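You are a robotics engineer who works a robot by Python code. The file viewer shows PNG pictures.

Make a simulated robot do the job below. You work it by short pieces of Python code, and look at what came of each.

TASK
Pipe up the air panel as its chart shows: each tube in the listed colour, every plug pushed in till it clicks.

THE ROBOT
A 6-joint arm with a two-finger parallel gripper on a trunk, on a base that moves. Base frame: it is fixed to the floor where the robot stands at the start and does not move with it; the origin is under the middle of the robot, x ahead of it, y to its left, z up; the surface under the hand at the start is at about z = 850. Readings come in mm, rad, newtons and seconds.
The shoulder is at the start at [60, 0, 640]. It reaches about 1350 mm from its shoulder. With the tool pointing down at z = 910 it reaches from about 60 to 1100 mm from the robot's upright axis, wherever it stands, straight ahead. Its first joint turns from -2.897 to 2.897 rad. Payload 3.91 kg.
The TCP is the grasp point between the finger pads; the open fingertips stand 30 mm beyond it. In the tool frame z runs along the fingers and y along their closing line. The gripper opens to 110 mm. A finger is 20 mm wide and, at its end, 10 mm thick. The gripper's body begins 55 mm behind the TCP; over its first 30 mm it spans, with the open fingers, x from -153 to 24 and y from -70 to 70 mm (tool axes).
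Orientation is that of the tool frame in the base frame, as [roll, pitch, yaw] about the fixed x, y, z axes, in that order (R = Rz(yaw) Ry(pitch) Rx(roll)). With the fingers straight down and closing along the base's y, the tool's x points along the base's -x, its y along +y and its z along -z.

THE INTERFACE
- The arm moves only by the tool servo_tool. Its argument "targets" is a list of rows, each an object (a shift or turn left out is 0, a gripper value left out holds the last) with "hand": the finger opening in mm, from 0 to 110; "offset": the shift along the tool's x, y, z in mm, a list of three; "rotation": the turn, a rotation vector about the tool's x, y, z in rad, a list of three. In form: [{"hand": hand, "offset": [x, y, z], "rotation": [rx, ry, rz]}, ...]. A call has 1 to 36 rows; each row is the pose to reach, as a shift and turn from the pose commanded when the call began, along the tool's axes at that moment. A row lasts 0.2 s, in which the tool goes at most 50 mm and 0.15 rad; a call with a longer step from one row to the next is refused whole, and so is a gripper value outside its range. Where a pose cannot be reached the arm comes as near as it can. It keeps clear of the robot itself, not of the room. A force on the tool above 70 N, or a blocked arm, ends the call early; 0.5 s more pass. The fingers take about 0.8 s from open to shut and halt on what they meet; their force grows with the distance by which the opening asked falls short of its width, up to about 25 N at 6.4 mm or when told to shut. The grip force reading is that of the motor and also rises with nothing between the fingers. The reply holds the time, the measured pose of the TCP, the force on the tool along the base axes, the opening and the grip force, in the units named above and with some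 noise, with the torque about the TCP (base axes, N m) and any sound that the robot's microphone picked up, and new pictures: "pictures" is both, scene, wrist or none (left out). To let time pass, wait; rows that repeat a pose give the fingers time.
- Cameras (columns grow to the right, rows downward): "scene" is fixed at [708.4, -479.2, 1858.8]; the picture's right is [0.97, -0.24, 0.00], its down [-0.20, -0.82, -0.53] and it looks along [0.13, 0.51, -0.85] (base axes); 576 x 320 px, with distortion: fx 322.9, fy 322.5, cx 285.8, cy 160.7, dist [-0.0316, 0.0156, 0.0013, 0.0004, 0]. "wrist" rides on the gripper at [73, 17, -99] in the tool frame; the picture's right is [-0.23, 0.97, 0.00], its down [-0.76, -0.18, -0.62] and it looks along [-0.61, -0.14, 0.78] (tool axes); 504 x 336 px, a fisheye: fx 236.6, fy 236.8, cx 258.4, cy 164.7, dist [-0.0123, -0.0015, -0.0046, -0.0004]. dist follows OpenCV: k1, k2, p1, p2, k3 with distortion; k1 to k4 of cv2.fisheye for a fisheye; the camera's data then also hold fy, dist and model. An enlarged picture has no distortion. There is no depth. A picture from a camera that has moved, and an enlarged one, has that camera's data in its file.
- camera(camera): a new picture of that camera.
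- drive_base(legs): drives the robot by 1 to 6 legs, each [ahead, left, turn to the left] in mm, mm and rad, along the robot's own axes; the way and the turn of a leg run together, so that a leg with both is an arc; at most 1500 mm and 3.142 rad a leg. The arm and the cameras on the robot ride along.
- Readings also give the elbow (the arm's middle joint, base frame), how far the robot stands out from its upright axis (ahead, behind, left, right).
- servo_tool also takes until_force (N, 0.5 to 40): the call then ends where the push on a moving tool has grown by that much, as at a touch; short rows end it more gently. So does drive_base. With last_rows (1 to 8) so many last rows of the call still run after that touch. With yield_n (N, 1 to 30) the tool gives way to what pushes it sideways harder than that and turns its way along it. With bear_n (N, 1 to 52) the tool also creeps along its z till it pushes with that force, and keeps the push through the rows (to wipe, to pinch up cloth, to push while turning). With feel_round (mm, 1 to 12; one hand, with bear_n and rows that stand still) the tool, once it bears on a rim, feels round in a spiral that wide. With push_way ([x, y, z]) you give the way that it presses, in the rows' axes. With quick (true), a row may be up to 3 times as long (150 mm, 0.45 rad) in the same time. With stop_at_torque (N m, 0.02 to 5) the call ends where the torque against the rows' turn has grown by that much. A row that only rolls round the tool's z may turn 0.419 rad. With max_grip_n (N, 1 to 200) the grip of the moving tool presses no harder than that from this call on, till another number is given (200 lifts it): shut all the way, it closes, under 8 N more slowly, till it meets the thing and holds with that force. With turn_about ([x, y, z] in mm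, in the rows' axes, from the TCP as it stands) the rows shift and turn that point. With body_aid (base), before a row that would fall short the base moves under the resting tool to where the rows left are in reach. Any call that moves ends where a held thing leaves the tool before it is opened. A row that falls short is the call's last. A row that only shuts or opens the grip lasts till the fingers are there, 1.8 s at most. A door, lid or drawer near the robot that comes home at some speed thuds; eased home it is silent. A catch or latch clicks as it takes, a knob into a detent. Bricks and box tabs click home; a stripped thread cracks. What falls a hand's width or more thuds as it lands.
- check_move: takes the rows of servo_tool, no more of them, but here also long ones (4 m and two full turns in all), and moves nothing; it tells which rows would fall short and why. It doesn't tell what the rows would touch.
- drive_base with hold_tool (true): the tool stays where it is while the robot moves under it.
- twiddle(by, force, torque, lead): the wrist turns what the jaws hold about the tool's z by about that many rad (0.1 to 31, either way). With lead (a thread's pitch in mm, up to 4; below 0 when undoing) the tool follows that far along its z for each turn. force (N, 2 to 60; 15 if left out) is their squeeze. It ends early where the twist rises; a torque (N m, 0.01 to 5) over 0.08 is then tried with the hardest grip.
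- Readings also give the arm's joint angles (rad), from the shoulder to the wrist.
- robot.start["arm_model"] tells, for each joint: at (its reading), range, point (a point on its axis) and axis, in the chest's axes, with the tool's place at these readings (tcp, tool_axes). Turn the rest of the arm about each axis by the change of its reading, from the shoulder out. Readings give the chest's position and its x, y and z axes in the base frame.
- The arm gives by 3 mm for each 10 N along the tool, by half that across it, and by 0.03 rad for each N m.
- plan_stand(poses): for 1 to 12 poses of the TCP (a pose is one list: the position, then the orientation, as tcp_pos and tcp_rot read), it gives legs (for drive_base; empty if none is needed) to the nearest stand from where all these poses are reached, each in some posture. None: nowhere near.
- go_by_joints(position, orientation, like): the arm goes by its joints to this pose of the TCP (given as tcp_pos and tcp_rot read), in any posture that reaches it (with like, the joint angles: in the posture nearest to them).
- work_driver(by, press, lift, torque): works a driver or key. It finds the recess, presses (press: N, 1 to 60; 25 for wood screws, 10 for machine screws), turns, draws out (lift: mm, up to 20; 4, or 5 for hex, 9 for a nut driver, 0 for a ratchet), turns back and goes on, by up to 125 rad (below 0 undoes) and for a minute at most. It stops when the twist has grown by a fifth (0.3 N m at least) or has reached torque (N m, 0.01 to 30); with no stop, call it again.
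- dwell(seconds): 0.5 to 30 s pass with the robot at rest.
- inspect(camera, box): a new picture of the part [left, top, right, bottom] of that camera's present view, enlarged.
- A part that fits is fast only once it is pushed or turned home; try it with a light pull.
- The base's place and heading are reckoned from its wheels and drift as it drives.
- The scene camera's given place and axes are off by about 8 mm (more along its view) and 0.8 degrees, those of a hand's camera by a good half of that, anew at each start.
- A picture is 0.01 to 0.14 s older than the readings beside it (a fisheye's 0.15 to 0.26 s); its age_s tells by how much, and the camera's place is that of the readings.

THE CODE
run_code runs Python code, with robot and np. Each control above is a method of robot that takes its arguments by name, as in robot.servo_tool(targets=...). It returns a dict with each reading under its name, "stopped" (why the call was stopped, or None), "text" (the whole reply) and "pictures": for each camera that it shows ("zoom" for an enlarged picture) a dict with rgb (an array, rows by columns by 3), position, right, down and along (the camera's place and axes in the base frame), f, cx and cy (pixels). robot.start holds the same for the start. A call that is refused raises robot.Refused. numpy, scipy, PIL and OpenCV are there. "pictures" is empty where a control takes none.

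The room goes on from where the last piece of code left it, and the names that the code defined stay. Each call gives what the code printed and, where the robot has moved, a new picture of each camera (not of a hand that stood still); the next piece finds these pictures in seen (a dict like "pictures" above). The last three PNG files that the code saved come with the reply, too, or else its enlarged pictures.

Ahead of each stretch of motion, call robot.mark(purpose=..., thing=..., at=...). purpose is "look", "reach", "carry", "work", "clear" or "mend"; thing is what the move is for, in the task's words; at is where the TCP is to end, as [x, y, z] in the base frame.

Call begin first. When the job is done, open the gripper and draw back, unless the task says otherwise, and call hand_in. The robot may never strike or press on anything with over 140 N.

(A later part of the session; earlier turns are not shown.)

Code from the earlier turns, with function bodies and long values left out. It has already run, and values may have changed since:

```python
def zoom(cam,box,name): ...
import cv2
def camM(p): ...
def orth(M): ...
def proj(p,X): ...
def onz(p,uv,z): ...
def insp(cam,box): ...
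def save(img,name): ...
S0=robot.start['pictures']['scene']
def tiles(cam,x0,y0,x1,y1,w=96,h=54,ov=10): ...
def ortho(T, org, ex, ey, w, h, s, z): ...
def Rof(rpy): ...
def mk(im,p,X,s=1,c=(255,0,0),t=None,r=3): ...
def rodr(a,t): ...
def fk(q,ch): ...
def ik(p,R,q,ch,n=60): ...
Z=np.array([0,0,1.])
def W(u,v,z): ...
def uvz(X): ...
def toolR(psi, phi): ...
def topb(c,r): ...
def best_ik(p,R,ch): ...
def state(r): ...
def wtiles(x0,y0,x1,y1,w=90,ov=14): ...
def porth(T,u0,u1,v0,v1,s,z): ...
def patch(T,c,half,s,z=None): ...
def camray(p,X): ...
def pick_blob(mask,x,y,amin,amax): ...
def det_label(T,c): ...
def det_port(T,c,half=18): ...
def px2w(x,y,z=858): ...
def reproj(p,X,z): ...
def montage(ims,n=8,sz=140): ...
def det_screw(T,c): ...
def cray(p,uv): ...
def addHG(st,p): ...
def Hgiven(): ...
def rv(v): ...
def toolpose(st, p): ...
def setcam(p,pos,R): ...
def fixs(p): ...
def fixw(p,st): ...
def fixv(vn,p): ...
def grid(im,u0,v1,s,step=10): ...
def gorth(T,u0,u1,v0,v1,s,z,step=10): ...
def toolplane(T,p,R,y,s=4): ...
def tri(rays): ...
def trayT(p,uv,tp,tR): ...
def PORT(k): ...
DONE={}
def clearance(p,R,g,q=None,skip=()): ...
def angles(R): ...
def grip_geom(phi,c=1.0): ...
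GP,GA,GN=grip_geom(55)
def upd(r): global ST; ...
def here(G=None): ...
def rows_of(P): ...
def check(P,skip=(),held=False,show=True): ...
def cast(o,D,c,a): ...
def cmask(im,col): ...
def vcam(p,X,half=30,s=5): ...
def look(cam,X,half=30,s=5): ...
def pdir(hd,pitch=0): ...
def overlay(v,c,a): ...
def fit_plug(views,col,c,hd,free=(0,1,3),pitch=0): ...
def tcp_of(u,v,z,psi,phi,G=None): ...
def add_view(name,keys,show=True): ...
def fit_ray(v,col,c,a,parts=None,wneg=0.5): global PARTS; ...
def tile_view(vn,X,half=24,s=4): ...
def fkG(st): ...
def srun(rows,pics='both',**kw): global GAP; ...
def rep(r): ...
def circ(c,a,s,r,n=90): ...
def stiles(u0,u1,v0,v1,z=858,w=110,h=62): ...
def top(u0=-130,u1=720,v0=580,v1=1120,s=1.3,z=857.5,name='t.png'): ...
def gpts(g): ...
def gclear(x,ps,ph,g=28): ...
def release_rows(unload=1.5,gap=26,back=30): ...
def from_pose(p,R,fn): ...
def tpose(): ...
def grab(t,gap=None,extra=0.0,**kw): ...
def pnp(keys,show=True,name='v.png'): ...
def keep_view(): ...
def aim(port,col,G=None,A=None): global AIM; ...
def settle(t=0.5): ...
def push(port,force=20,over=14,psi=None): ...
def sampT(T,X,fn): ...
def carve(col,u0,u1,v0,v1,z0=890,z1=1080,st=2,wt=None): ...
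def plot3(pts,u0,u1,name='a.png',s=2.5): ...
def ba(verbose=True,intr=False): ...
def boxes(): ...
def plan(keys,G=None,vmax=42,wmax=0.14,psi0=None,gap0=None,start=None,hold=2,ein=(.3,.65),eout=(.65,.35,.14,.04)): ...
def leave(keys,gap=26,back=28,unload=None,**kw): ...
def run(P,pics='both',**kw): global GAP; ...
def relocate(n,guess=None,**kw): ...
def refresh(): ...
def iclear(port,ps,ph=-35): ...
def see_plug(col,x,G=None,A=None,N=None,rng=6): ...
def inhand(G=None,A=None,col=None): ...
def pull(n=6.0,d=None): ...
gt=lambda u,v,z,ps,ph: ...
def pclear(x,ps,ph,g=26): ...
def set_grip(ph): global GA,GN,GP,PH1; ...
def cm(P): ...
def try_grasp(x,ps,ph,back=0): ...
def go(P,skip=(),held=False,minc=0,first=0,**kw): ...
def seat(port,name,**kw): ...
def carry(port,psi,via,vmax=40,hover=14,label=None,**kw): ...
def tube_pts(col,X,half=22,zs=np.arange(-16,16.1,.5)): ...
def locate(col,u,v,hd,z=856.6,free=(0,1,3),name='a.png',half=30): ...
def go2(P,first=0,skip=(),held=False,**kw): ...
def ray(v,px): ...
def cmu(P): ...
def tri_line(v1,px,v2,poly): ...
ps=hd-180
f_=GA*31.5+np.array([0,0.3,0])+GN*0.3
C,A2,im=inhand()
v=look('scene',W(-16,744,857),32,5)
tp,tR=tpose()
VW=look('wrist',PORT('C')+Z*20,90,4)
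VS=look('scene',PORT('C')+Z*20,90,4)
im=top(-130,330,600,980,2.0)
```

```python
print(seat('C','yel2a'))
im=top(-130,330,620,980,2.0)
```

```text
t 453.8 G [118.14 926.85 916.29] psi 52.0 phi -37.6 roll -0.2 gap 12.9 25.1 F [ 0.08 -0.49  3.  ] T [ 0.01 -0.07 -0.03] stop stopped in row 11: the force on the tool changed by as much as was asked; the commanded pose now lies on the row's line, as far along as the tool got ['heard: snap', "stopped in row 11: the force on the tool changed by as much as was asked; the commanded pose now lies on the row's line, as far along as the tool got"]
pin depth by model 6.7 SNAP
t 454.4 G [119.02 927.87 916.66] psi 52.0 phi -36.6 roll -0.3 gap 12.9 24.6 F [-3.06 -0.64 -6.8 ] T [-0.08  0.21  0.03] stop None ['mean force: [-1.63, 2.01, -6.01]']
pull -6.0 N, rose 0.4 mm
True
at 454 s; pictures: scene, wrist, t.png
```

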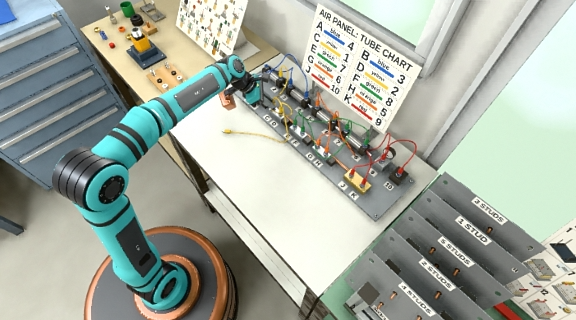

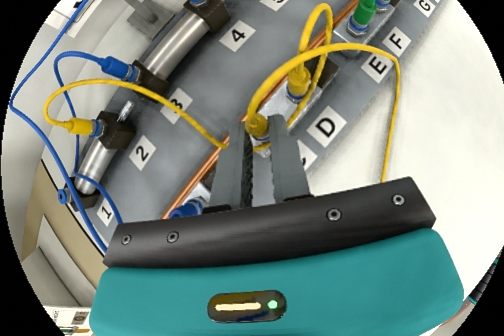

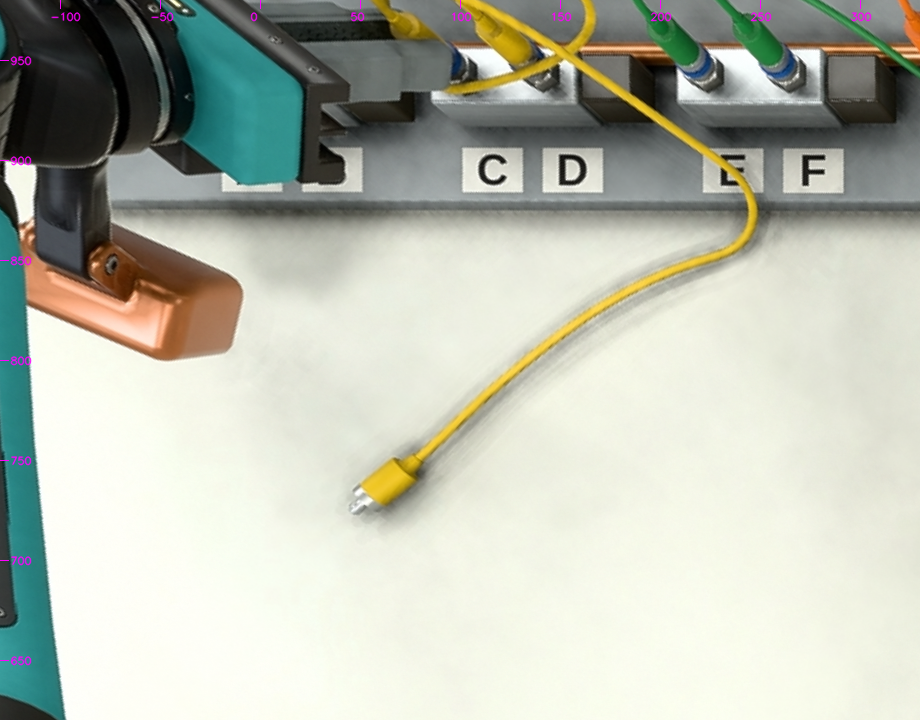

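```python
x=relocate('yel2b',(63,738,-142),half=30,name='b.png')
HELD={'yel2b'}; set_grip(52); ps=round(x[3]+180-3); pclear(x,ps,52,28)
robot.mark(purpose='reach',thing='free plug of the yellow tube from C',at=tcp_of(x[0],x[1],x[2],ps,52))
P=leave([(80,822,975,46,-12,28),(x[0]+3,x[1]+5,x[2]+55,ps,41,28),(x[0],x[1],x[2]+11,ps,52,28)],back=35,psi0=52)
r=go(P,first=3)
t_,im=see_plug('yellow',x); save(im,'a.png')
```

```text
yellow [  62.35  738.37  856.17 -141.22    0.  ] -174
36 52 margin 0.37 [-0.57  0.14  1.92  0.74  1.64 -2.29] {'finger': (0.2, 'table'), 'cam': (16.8, 'table')}
18 rows; joint margin 0.35 max dq 0.13 min|q5| 1.05 end q [-0.57  0.13  1.91  0.74  1.66 -2.27] {'finger': (11.2, 'table', 17), 'body': (51.6, 'panel', 17), 'lamp': (84.9, 'table', 0), 'cam': (27.8, 'table', 17), 'wrist': (49.0, 'RE', 17), 'forearm': (52.5, 'RE', 17)}
t 459.0 G [ 61.51 737.56 868.85] psi 35.8 phi 51.2 roll 0.1 gap 27.9 0.0 F [-0.05 -0.09 -1.  ] T [-0.    0.01 -0.01] stop None ['mean force: [-0.01, -0.1, -0.4]']
plug seen at [ 62.2  737.99 857.29] from grip: down 11.6 y 0.0 ahead -0.6
at 459 s; pictures: scene, wrist, b.png, a.png
```

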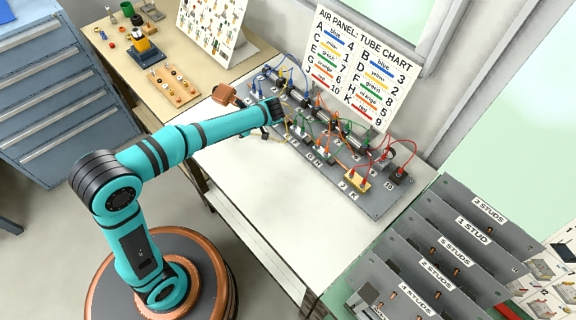

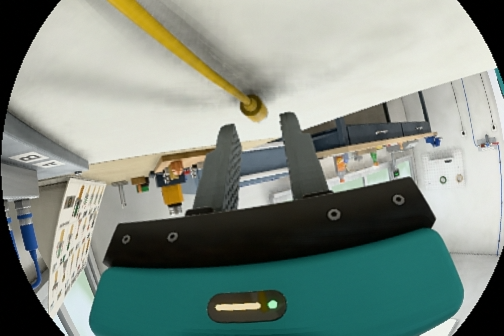

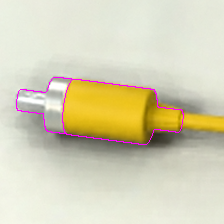

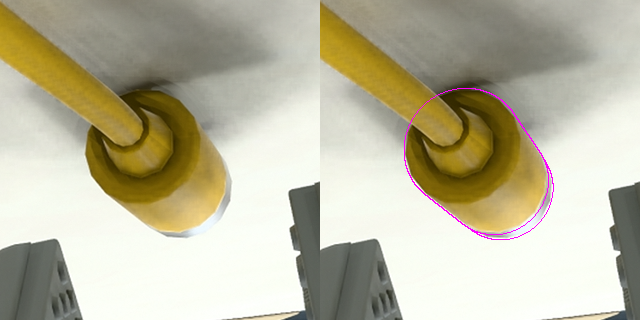

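```python
r=grab(t_+GA*1.0,extra=0.4,pics='wrist')
C,A2,im=inhand(); save(im,'a.png')
print({k:np.round(v).tolist() for k,v in boxes().items() if k[0] not in 'PR' and not k.startswith('yel')})
for p_ in (70,76,82): iclear('1',p_,-38)
z=insp('scene',[130,0,330,130]); save(z['rgb'],'b.png')
for px in ((228,70),(186,38),(250,45)): print(px,uvz(onz(fixs(S0),px,850)))
```

```text
t 460.3 G [ 62.05 738.68 857.13] psi 35.8 phi 51.2 roll 0.2 gap 12.8 24.8 F [-0.55  1.31  0.3 ] T [0.   0.02 0.01] stop None []
in hand: dn -0.30 dy 0.20 r 6.8 pitch 0.5
{'table': [[-130.0, 578.0, 700.0], [715.0, 1186.0, 850.0]], 'panel': [[-97.0, 873.0, 850.0], [675.0, 1096.0, 863.0]], 'valves': [[-16.0, 914.0, 850.0], [443.0, 949.0, 886.0]], 'jk': [[501.0, 908.0, 850.0], [596.0, 948.0, 886.0]], 'cyl': [[-78.0, 1031.0, 850.0], [512.0, 1065.0, 896.0]], 'reg': [[532.0, 1023.0, 850.0], [650.0, 1073.0, 896.0]], 'gauge': [[531.0, 1066.0, 850.0], [577.0, 1098.0, 960.0]], 'left': [[-900, 580, 700], [-135, 1190, 875]], 'studs': [[728, 560, 700], [1300, 1200, 1030]], 'wall': [[-900, 1186, 0], [1300, 1400, 2000]]}
1 70 -38 margin 0.96 [-0.98  0.36  1.44 -0.6   0.96 -2.05] {}
1 76 -38 margin 0.84 [-0.97  0.34  1.47 -0.55  0.89 -2.16] {}
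1 82 -38 margin 0.71 [-0.95  0.32  1.49 -0.5   0.82 -2.29] {}
(228, 70) [-208.36  945.88  850.  ]
(186, 38) [-518.28  928.78  850.  ]
(250, 45) [-272.96 1122.27  850.  ]
at 460 s; pictures: scene, wrist, a.png, b.png
```

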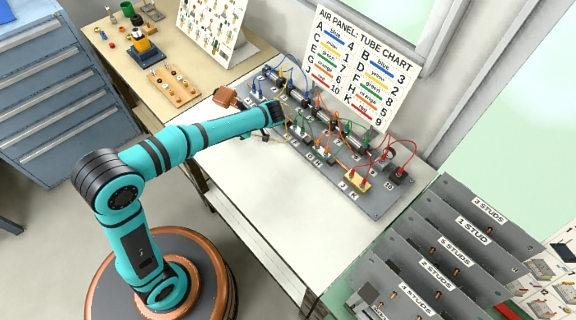

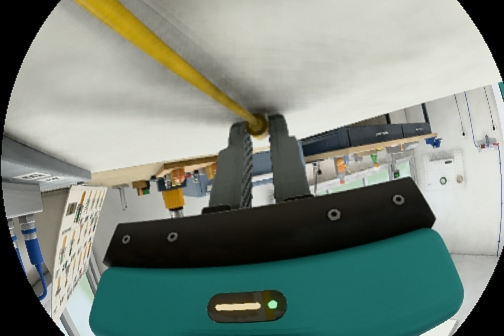

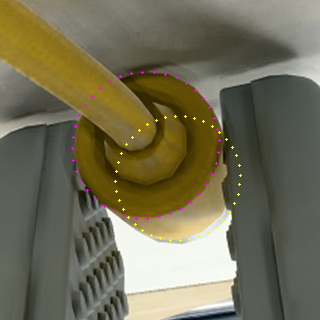

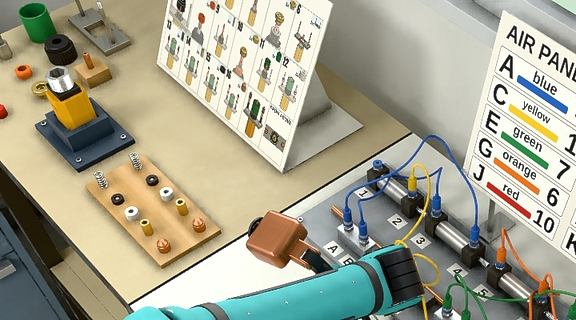

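```python
via=[(64,740,905,38,44),(88,785,1030,50,8),(85,880,1195,70,-30),(-20,990,1150,82,-37),(-64,1043,1020,84,-38)]
p1=uvz(PORT('1'))
P=plan([tuple(k)+(0,) for k in via]+[(p1[0],p1[1],p1[2]+39.5,84,-38,0)],vmax=36,psi0=36)
allp=np.vstack(list(gpts(14).values())); umin=min(uvz(p_+allp@R_.T)[:,0].min() for p_,R_,g_ in P); print('leftmost u',umin); assert umin>-165
r=carry('1',84,via,vmax=36,psi0=36,hover=18)
im=top(-130,330,860,1160,2.2,z=930)
```

```text
leftmost u -147.9467655143971
28 rows; joint margin 0.35 max dq 0.11 min|q5| 0.84 end q [-0.95  0.31  1.46 -0.46  0.84 -2.37] {'finger': (11.5, 'table', 0), 'body': (53.9, 'panel', 0), 'lamp': (46.4, 'PA', 25), 'cam': (33.5, 'table', 0), 'wrist': (54.8, 'RE', 0), 'forearm': (59.7, 'RE', 0)}
t 466.0 G [ -65.06 1048.03  949.88] psi 83.8 phi -37.9 roll -0.2 gap 12.7 25.3 F [-0.67  0.24  0.9 ] T [ 0.03 -0.01  0.  ] stop None ['mean force: [0.03, 0.07, -0.09]']
in hand: dn 0.00 dy 0.20 r 6.6 pitch -2.5
pnp [('L2', 0.1), ('L3', 0.1), ('L4', 0.2)] [ 0.3  -0.05  0.26] [-0.33 -0.13 -0.15]
port - pin [ -1.09   1.03 -18.17] axis [-0.   -0.02 -1.  ]
at 466 s; pictures: scene, wrist, a.png, t.png
```

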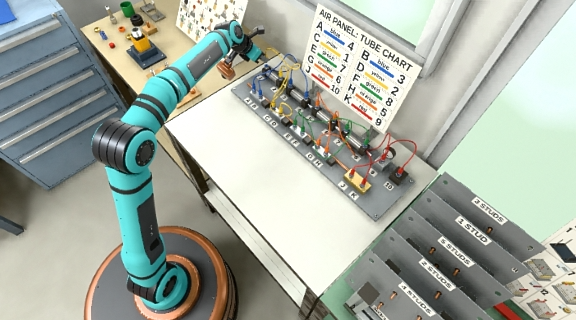

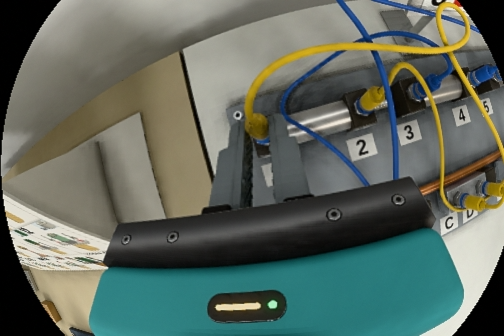

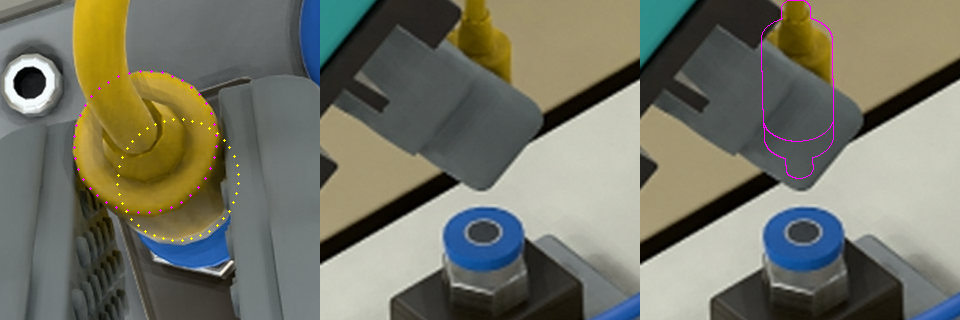

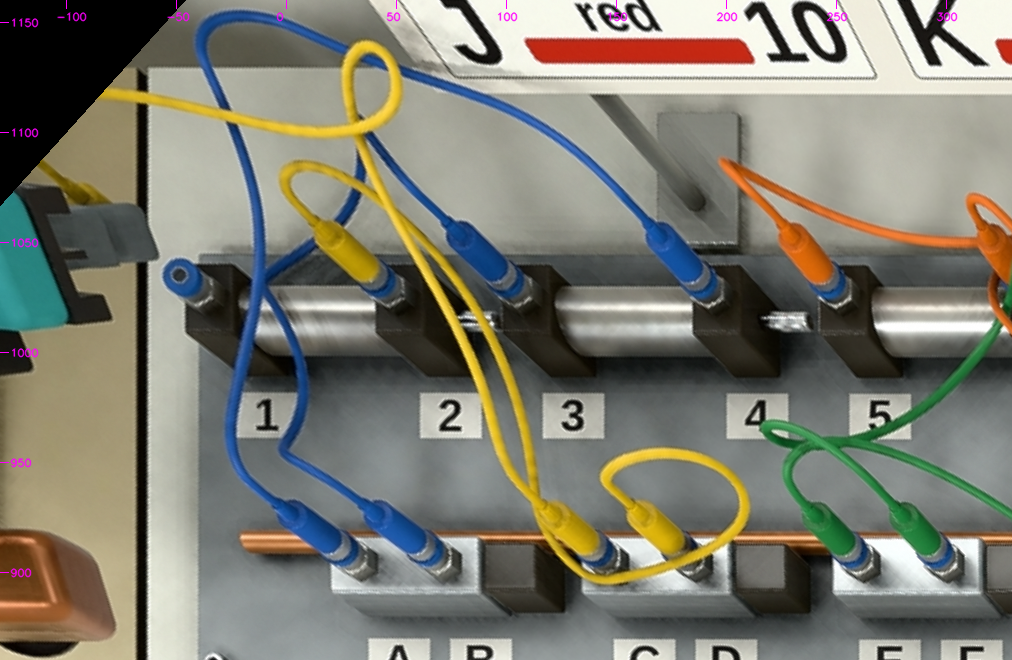

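```python
print(seat('1','yel2b')); print(DONE,len(DONE))
```

```text
t 468.6 G [ -66.21 1048.35  924.66] psi 83.9 phi -38.8 roll -0.3 gap 12.7 25.1 F [ 0.75  1.41 15.9 ] T [ 0.41 -0.07  0.05] stop None ['heard: snap']
pin depth by model 7.0 SNAP
t 469.3 G [ -65.84 1048.9   926.22] psi 83.8 phi -37.7 roll 0.1 gap 12.7 25.6 F [ 1.55 -4.33 -0.8 ] T [-0.1  -0.07 -0.04] stop None ['mean force: [-3.17, -3.93, 0.81]']
t 470.0 G [ -65.39 1048.49  925.94] psi 83.7 phi -37.5 roll 0.0 gap 12.7 24.9 F [ 1.03 -1.9  -7.7 ] T [-0.21 -0.04 -0.04] stop None ['mean force: [-1.3, -2.06, -6.13]']
pull -6.7 N, rose 1.3 mm
True
{'G': 'or2b', '6': 'or2a', '7': 'gr1a', 'E': 'gr1b', 'K': 'redRb', '9': 'redRa', 'F': 'gr2a', '8': 'gr2b', 'H': 'or1b', '5': 'or1a', 'B': 'blu2a', '3': 'blu2b', 'A': 'blu1b', '4': 'blu1a', 'J': 'redL2', '10': 'redL1', 'D': 'yel1b', '2': 'yel1a', 'C': 'yel2a', '1': 'yel2b'} 20
at 470 s; pictures: scene, wrist
```

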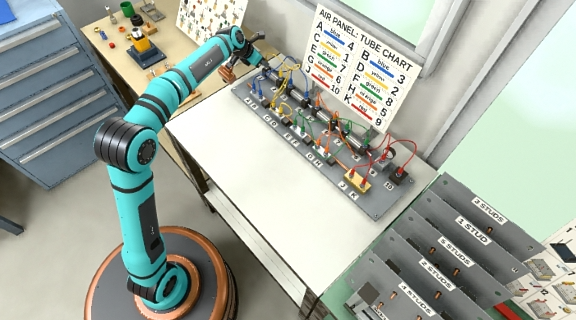

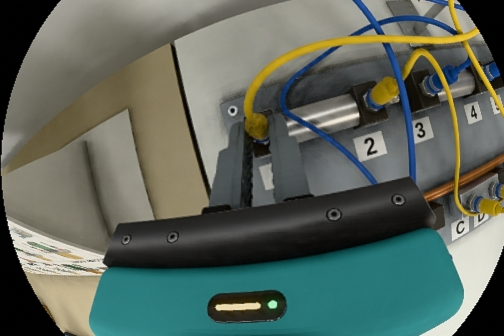

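```python
robot.mark(purpose='clear',thing='air panel',at=tcp_of(-20,800,1130,80,-30))
P=leave([(-62,965,1040,84,-36,30),(-20,800,1130,80,-30,60)],back=35,psi0=84)
r=go(P,first=3)
ims=[]
order=['A','B','C','D','E','F','G','H','J','K','1','2','3','4','5','6','7','8','9','10']
for k in order:
    o=look('scene',PORT(k)+Z*10,24,5)['rgb'].copy(); cv2.putText(o,k,(4,24),cv2.FONT_HERSHEY_SIMPLEX,0.8,(255,0,255),2); ims.append(o)
save(np.vstack([np.hstack(ims[i:i+5]) for i in range(0,20,5)]),'a.png')
im=top(-130,720,860,1260,1.6,z=920)
z=insp('scene',[290,0,450,140]); save(z['rgb'],'b.png')
```

```text
13 rows; joint margin 0.6 max dq 0.06 min|q5| 0.86 end q [-1.06 -0.05  1.53 -0.36  1.28 -2.36] {'finger': (18.8, 'R1', 0), 'body': (67.5, 'RA', 0), 'lamp': (68.3, 'left', 0), 'cam': (159.8, 'R1', 0), 'wrist': (123.9, 'RA', 0), 'forearm': (157.1, 'RA', 0)}
t 474.1 G [ -19.19  799.27 1132.35] psi 80.4 phi -30.5 roll -0.3 gap 59.6 0.0 F [-0.05 -0.31 -0.9 ] T [-0.02  0.02  0.02] stop None ['mean force: [-0.01, -0.2, 0.05]']
at 474 s; pictures: scene, wrist, a.png, t.png, b.png
```

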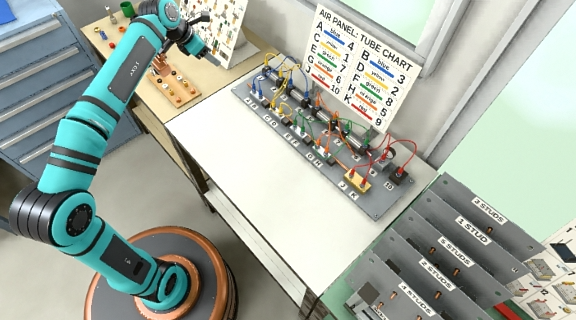

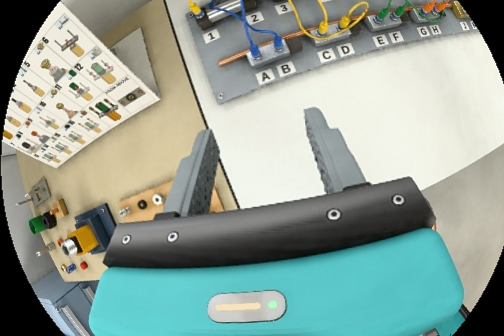

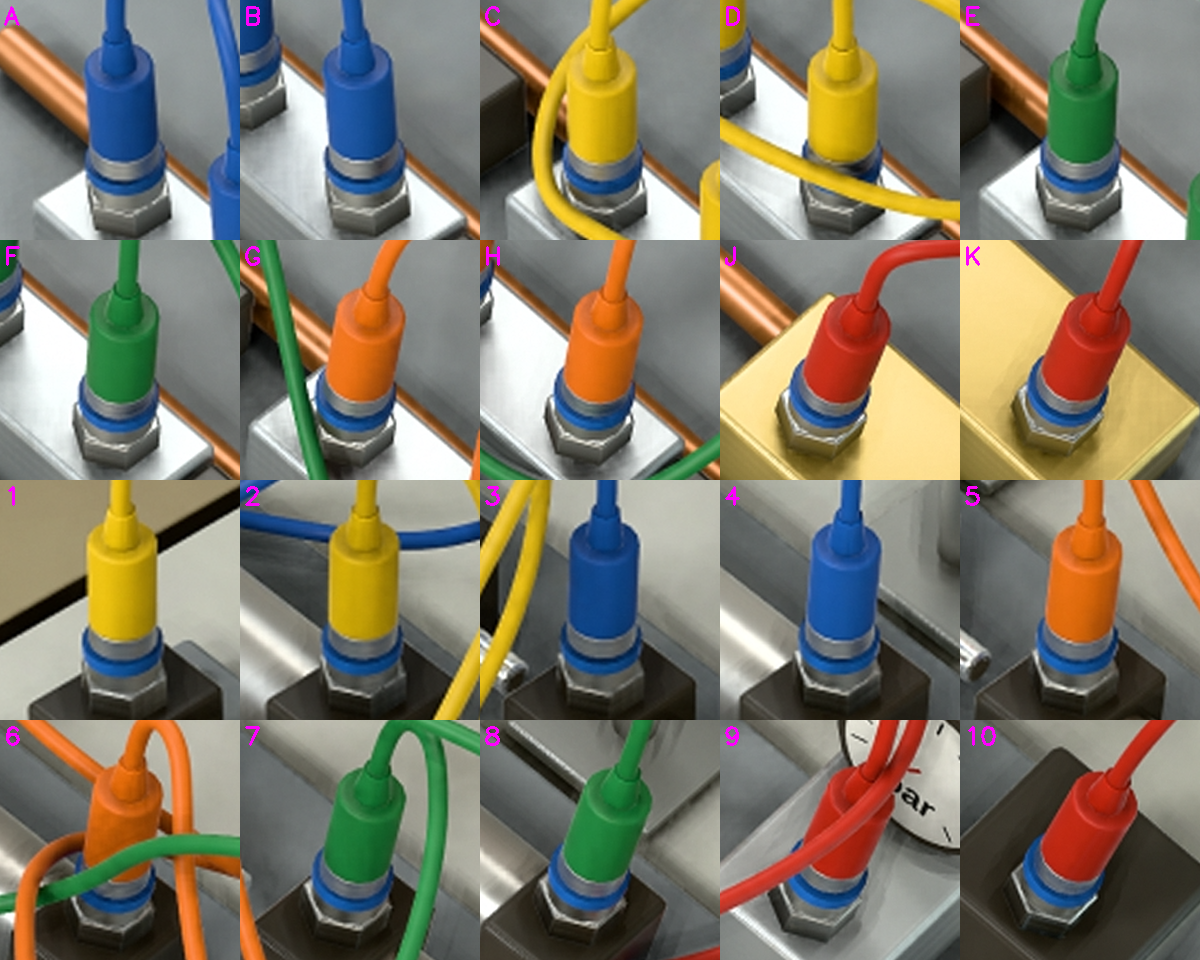

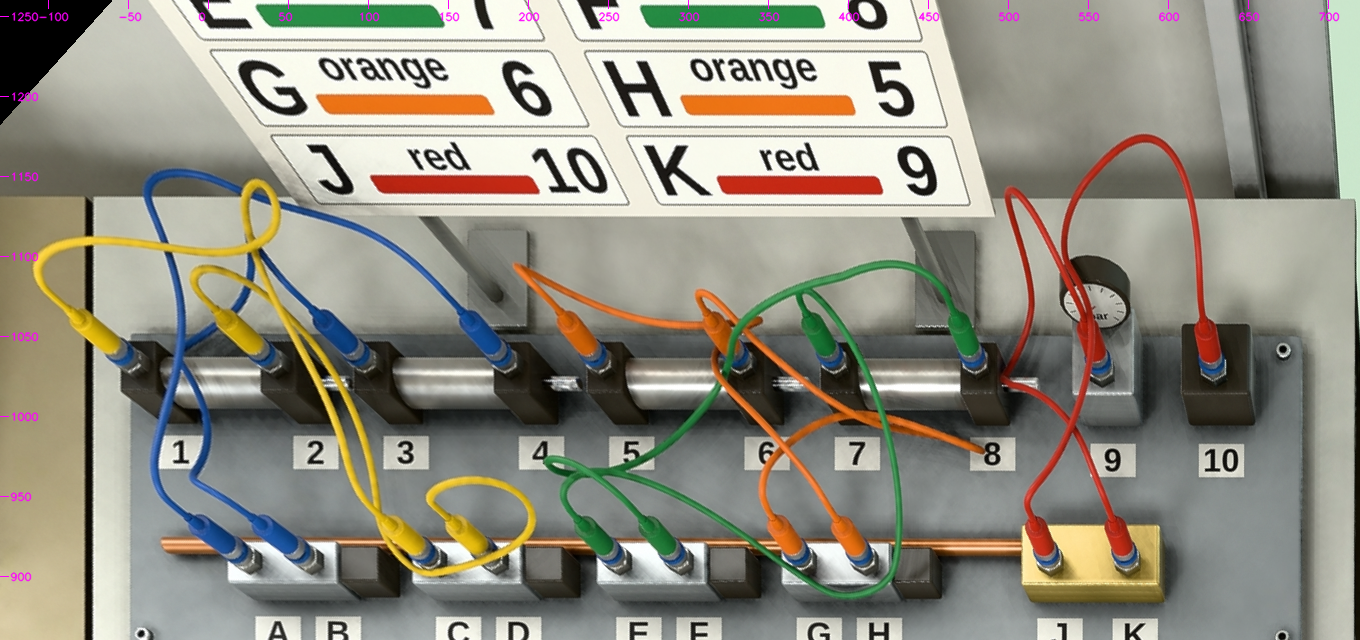

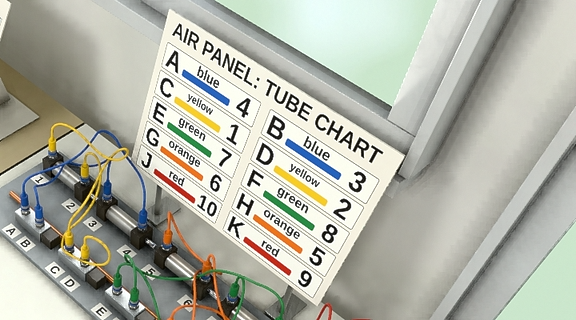

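```python
a_=look('scene',W(265,960,940),60,6)['rgb']; b_=look('scene',W(360,1030,940),85,720/170)['rgb']
save(np.hstack([a_,cv2.resize(b_,(720,720))]),'a.png')
z=insp('wrist',[350,0,470,50]); save(z['rgb'],'b.png')
s0=robot.start['pictures']['scene']['rgb']; s1=robot.camera(camera='scene')['pictures']['scene']['rgb']
save(cv2.resize(np.vstack([s0,s1]),None,fx=1.6,fy=1.6,interpolation=cv2.INTER_CUBIC),'c.png')
```

```text
at 474 s; pictures: a.png, b.png, c.png
```

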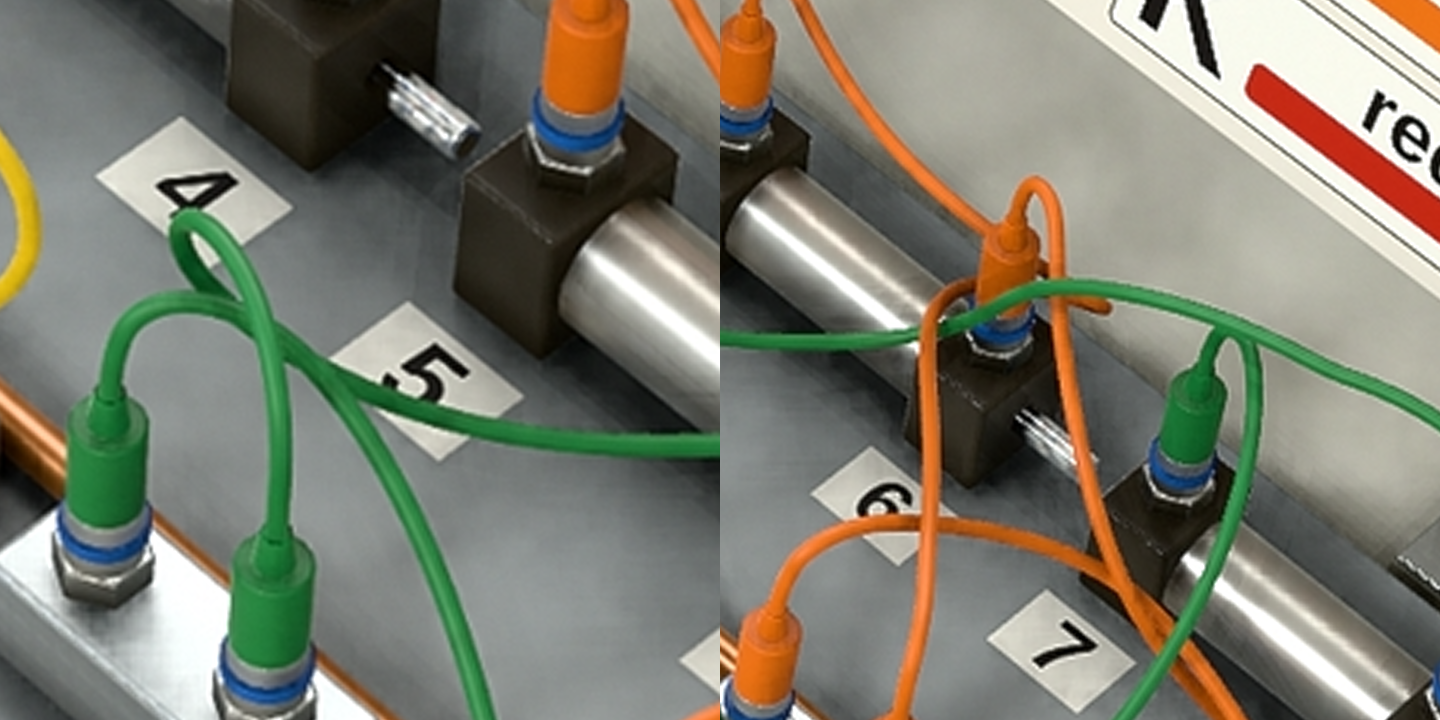

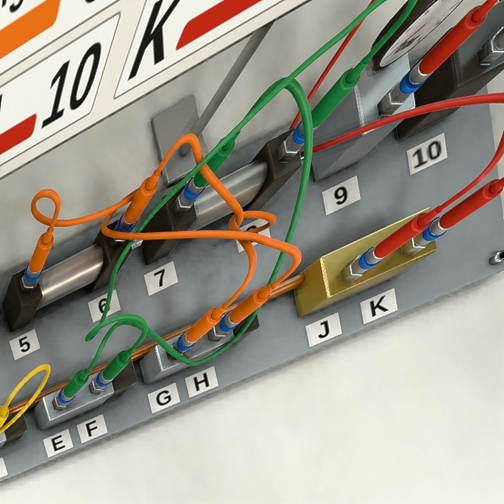

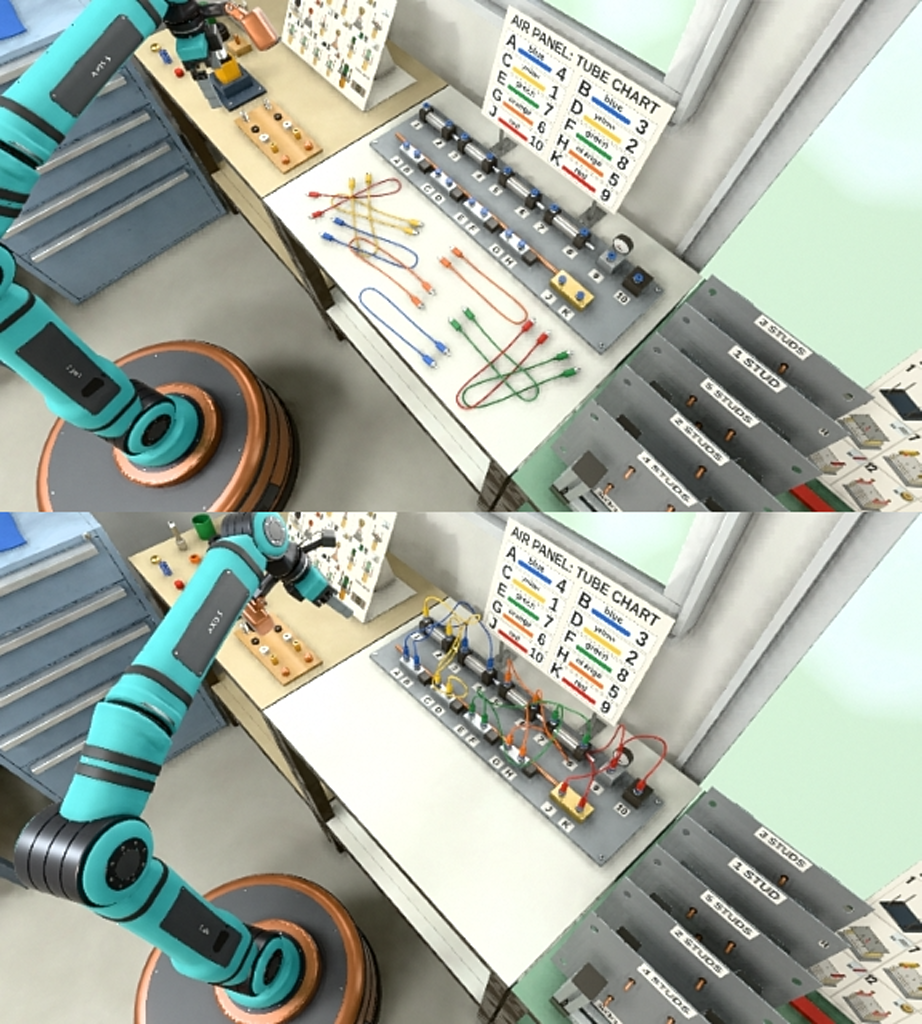

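Request:
hand_in()

```text
Handed in.
```

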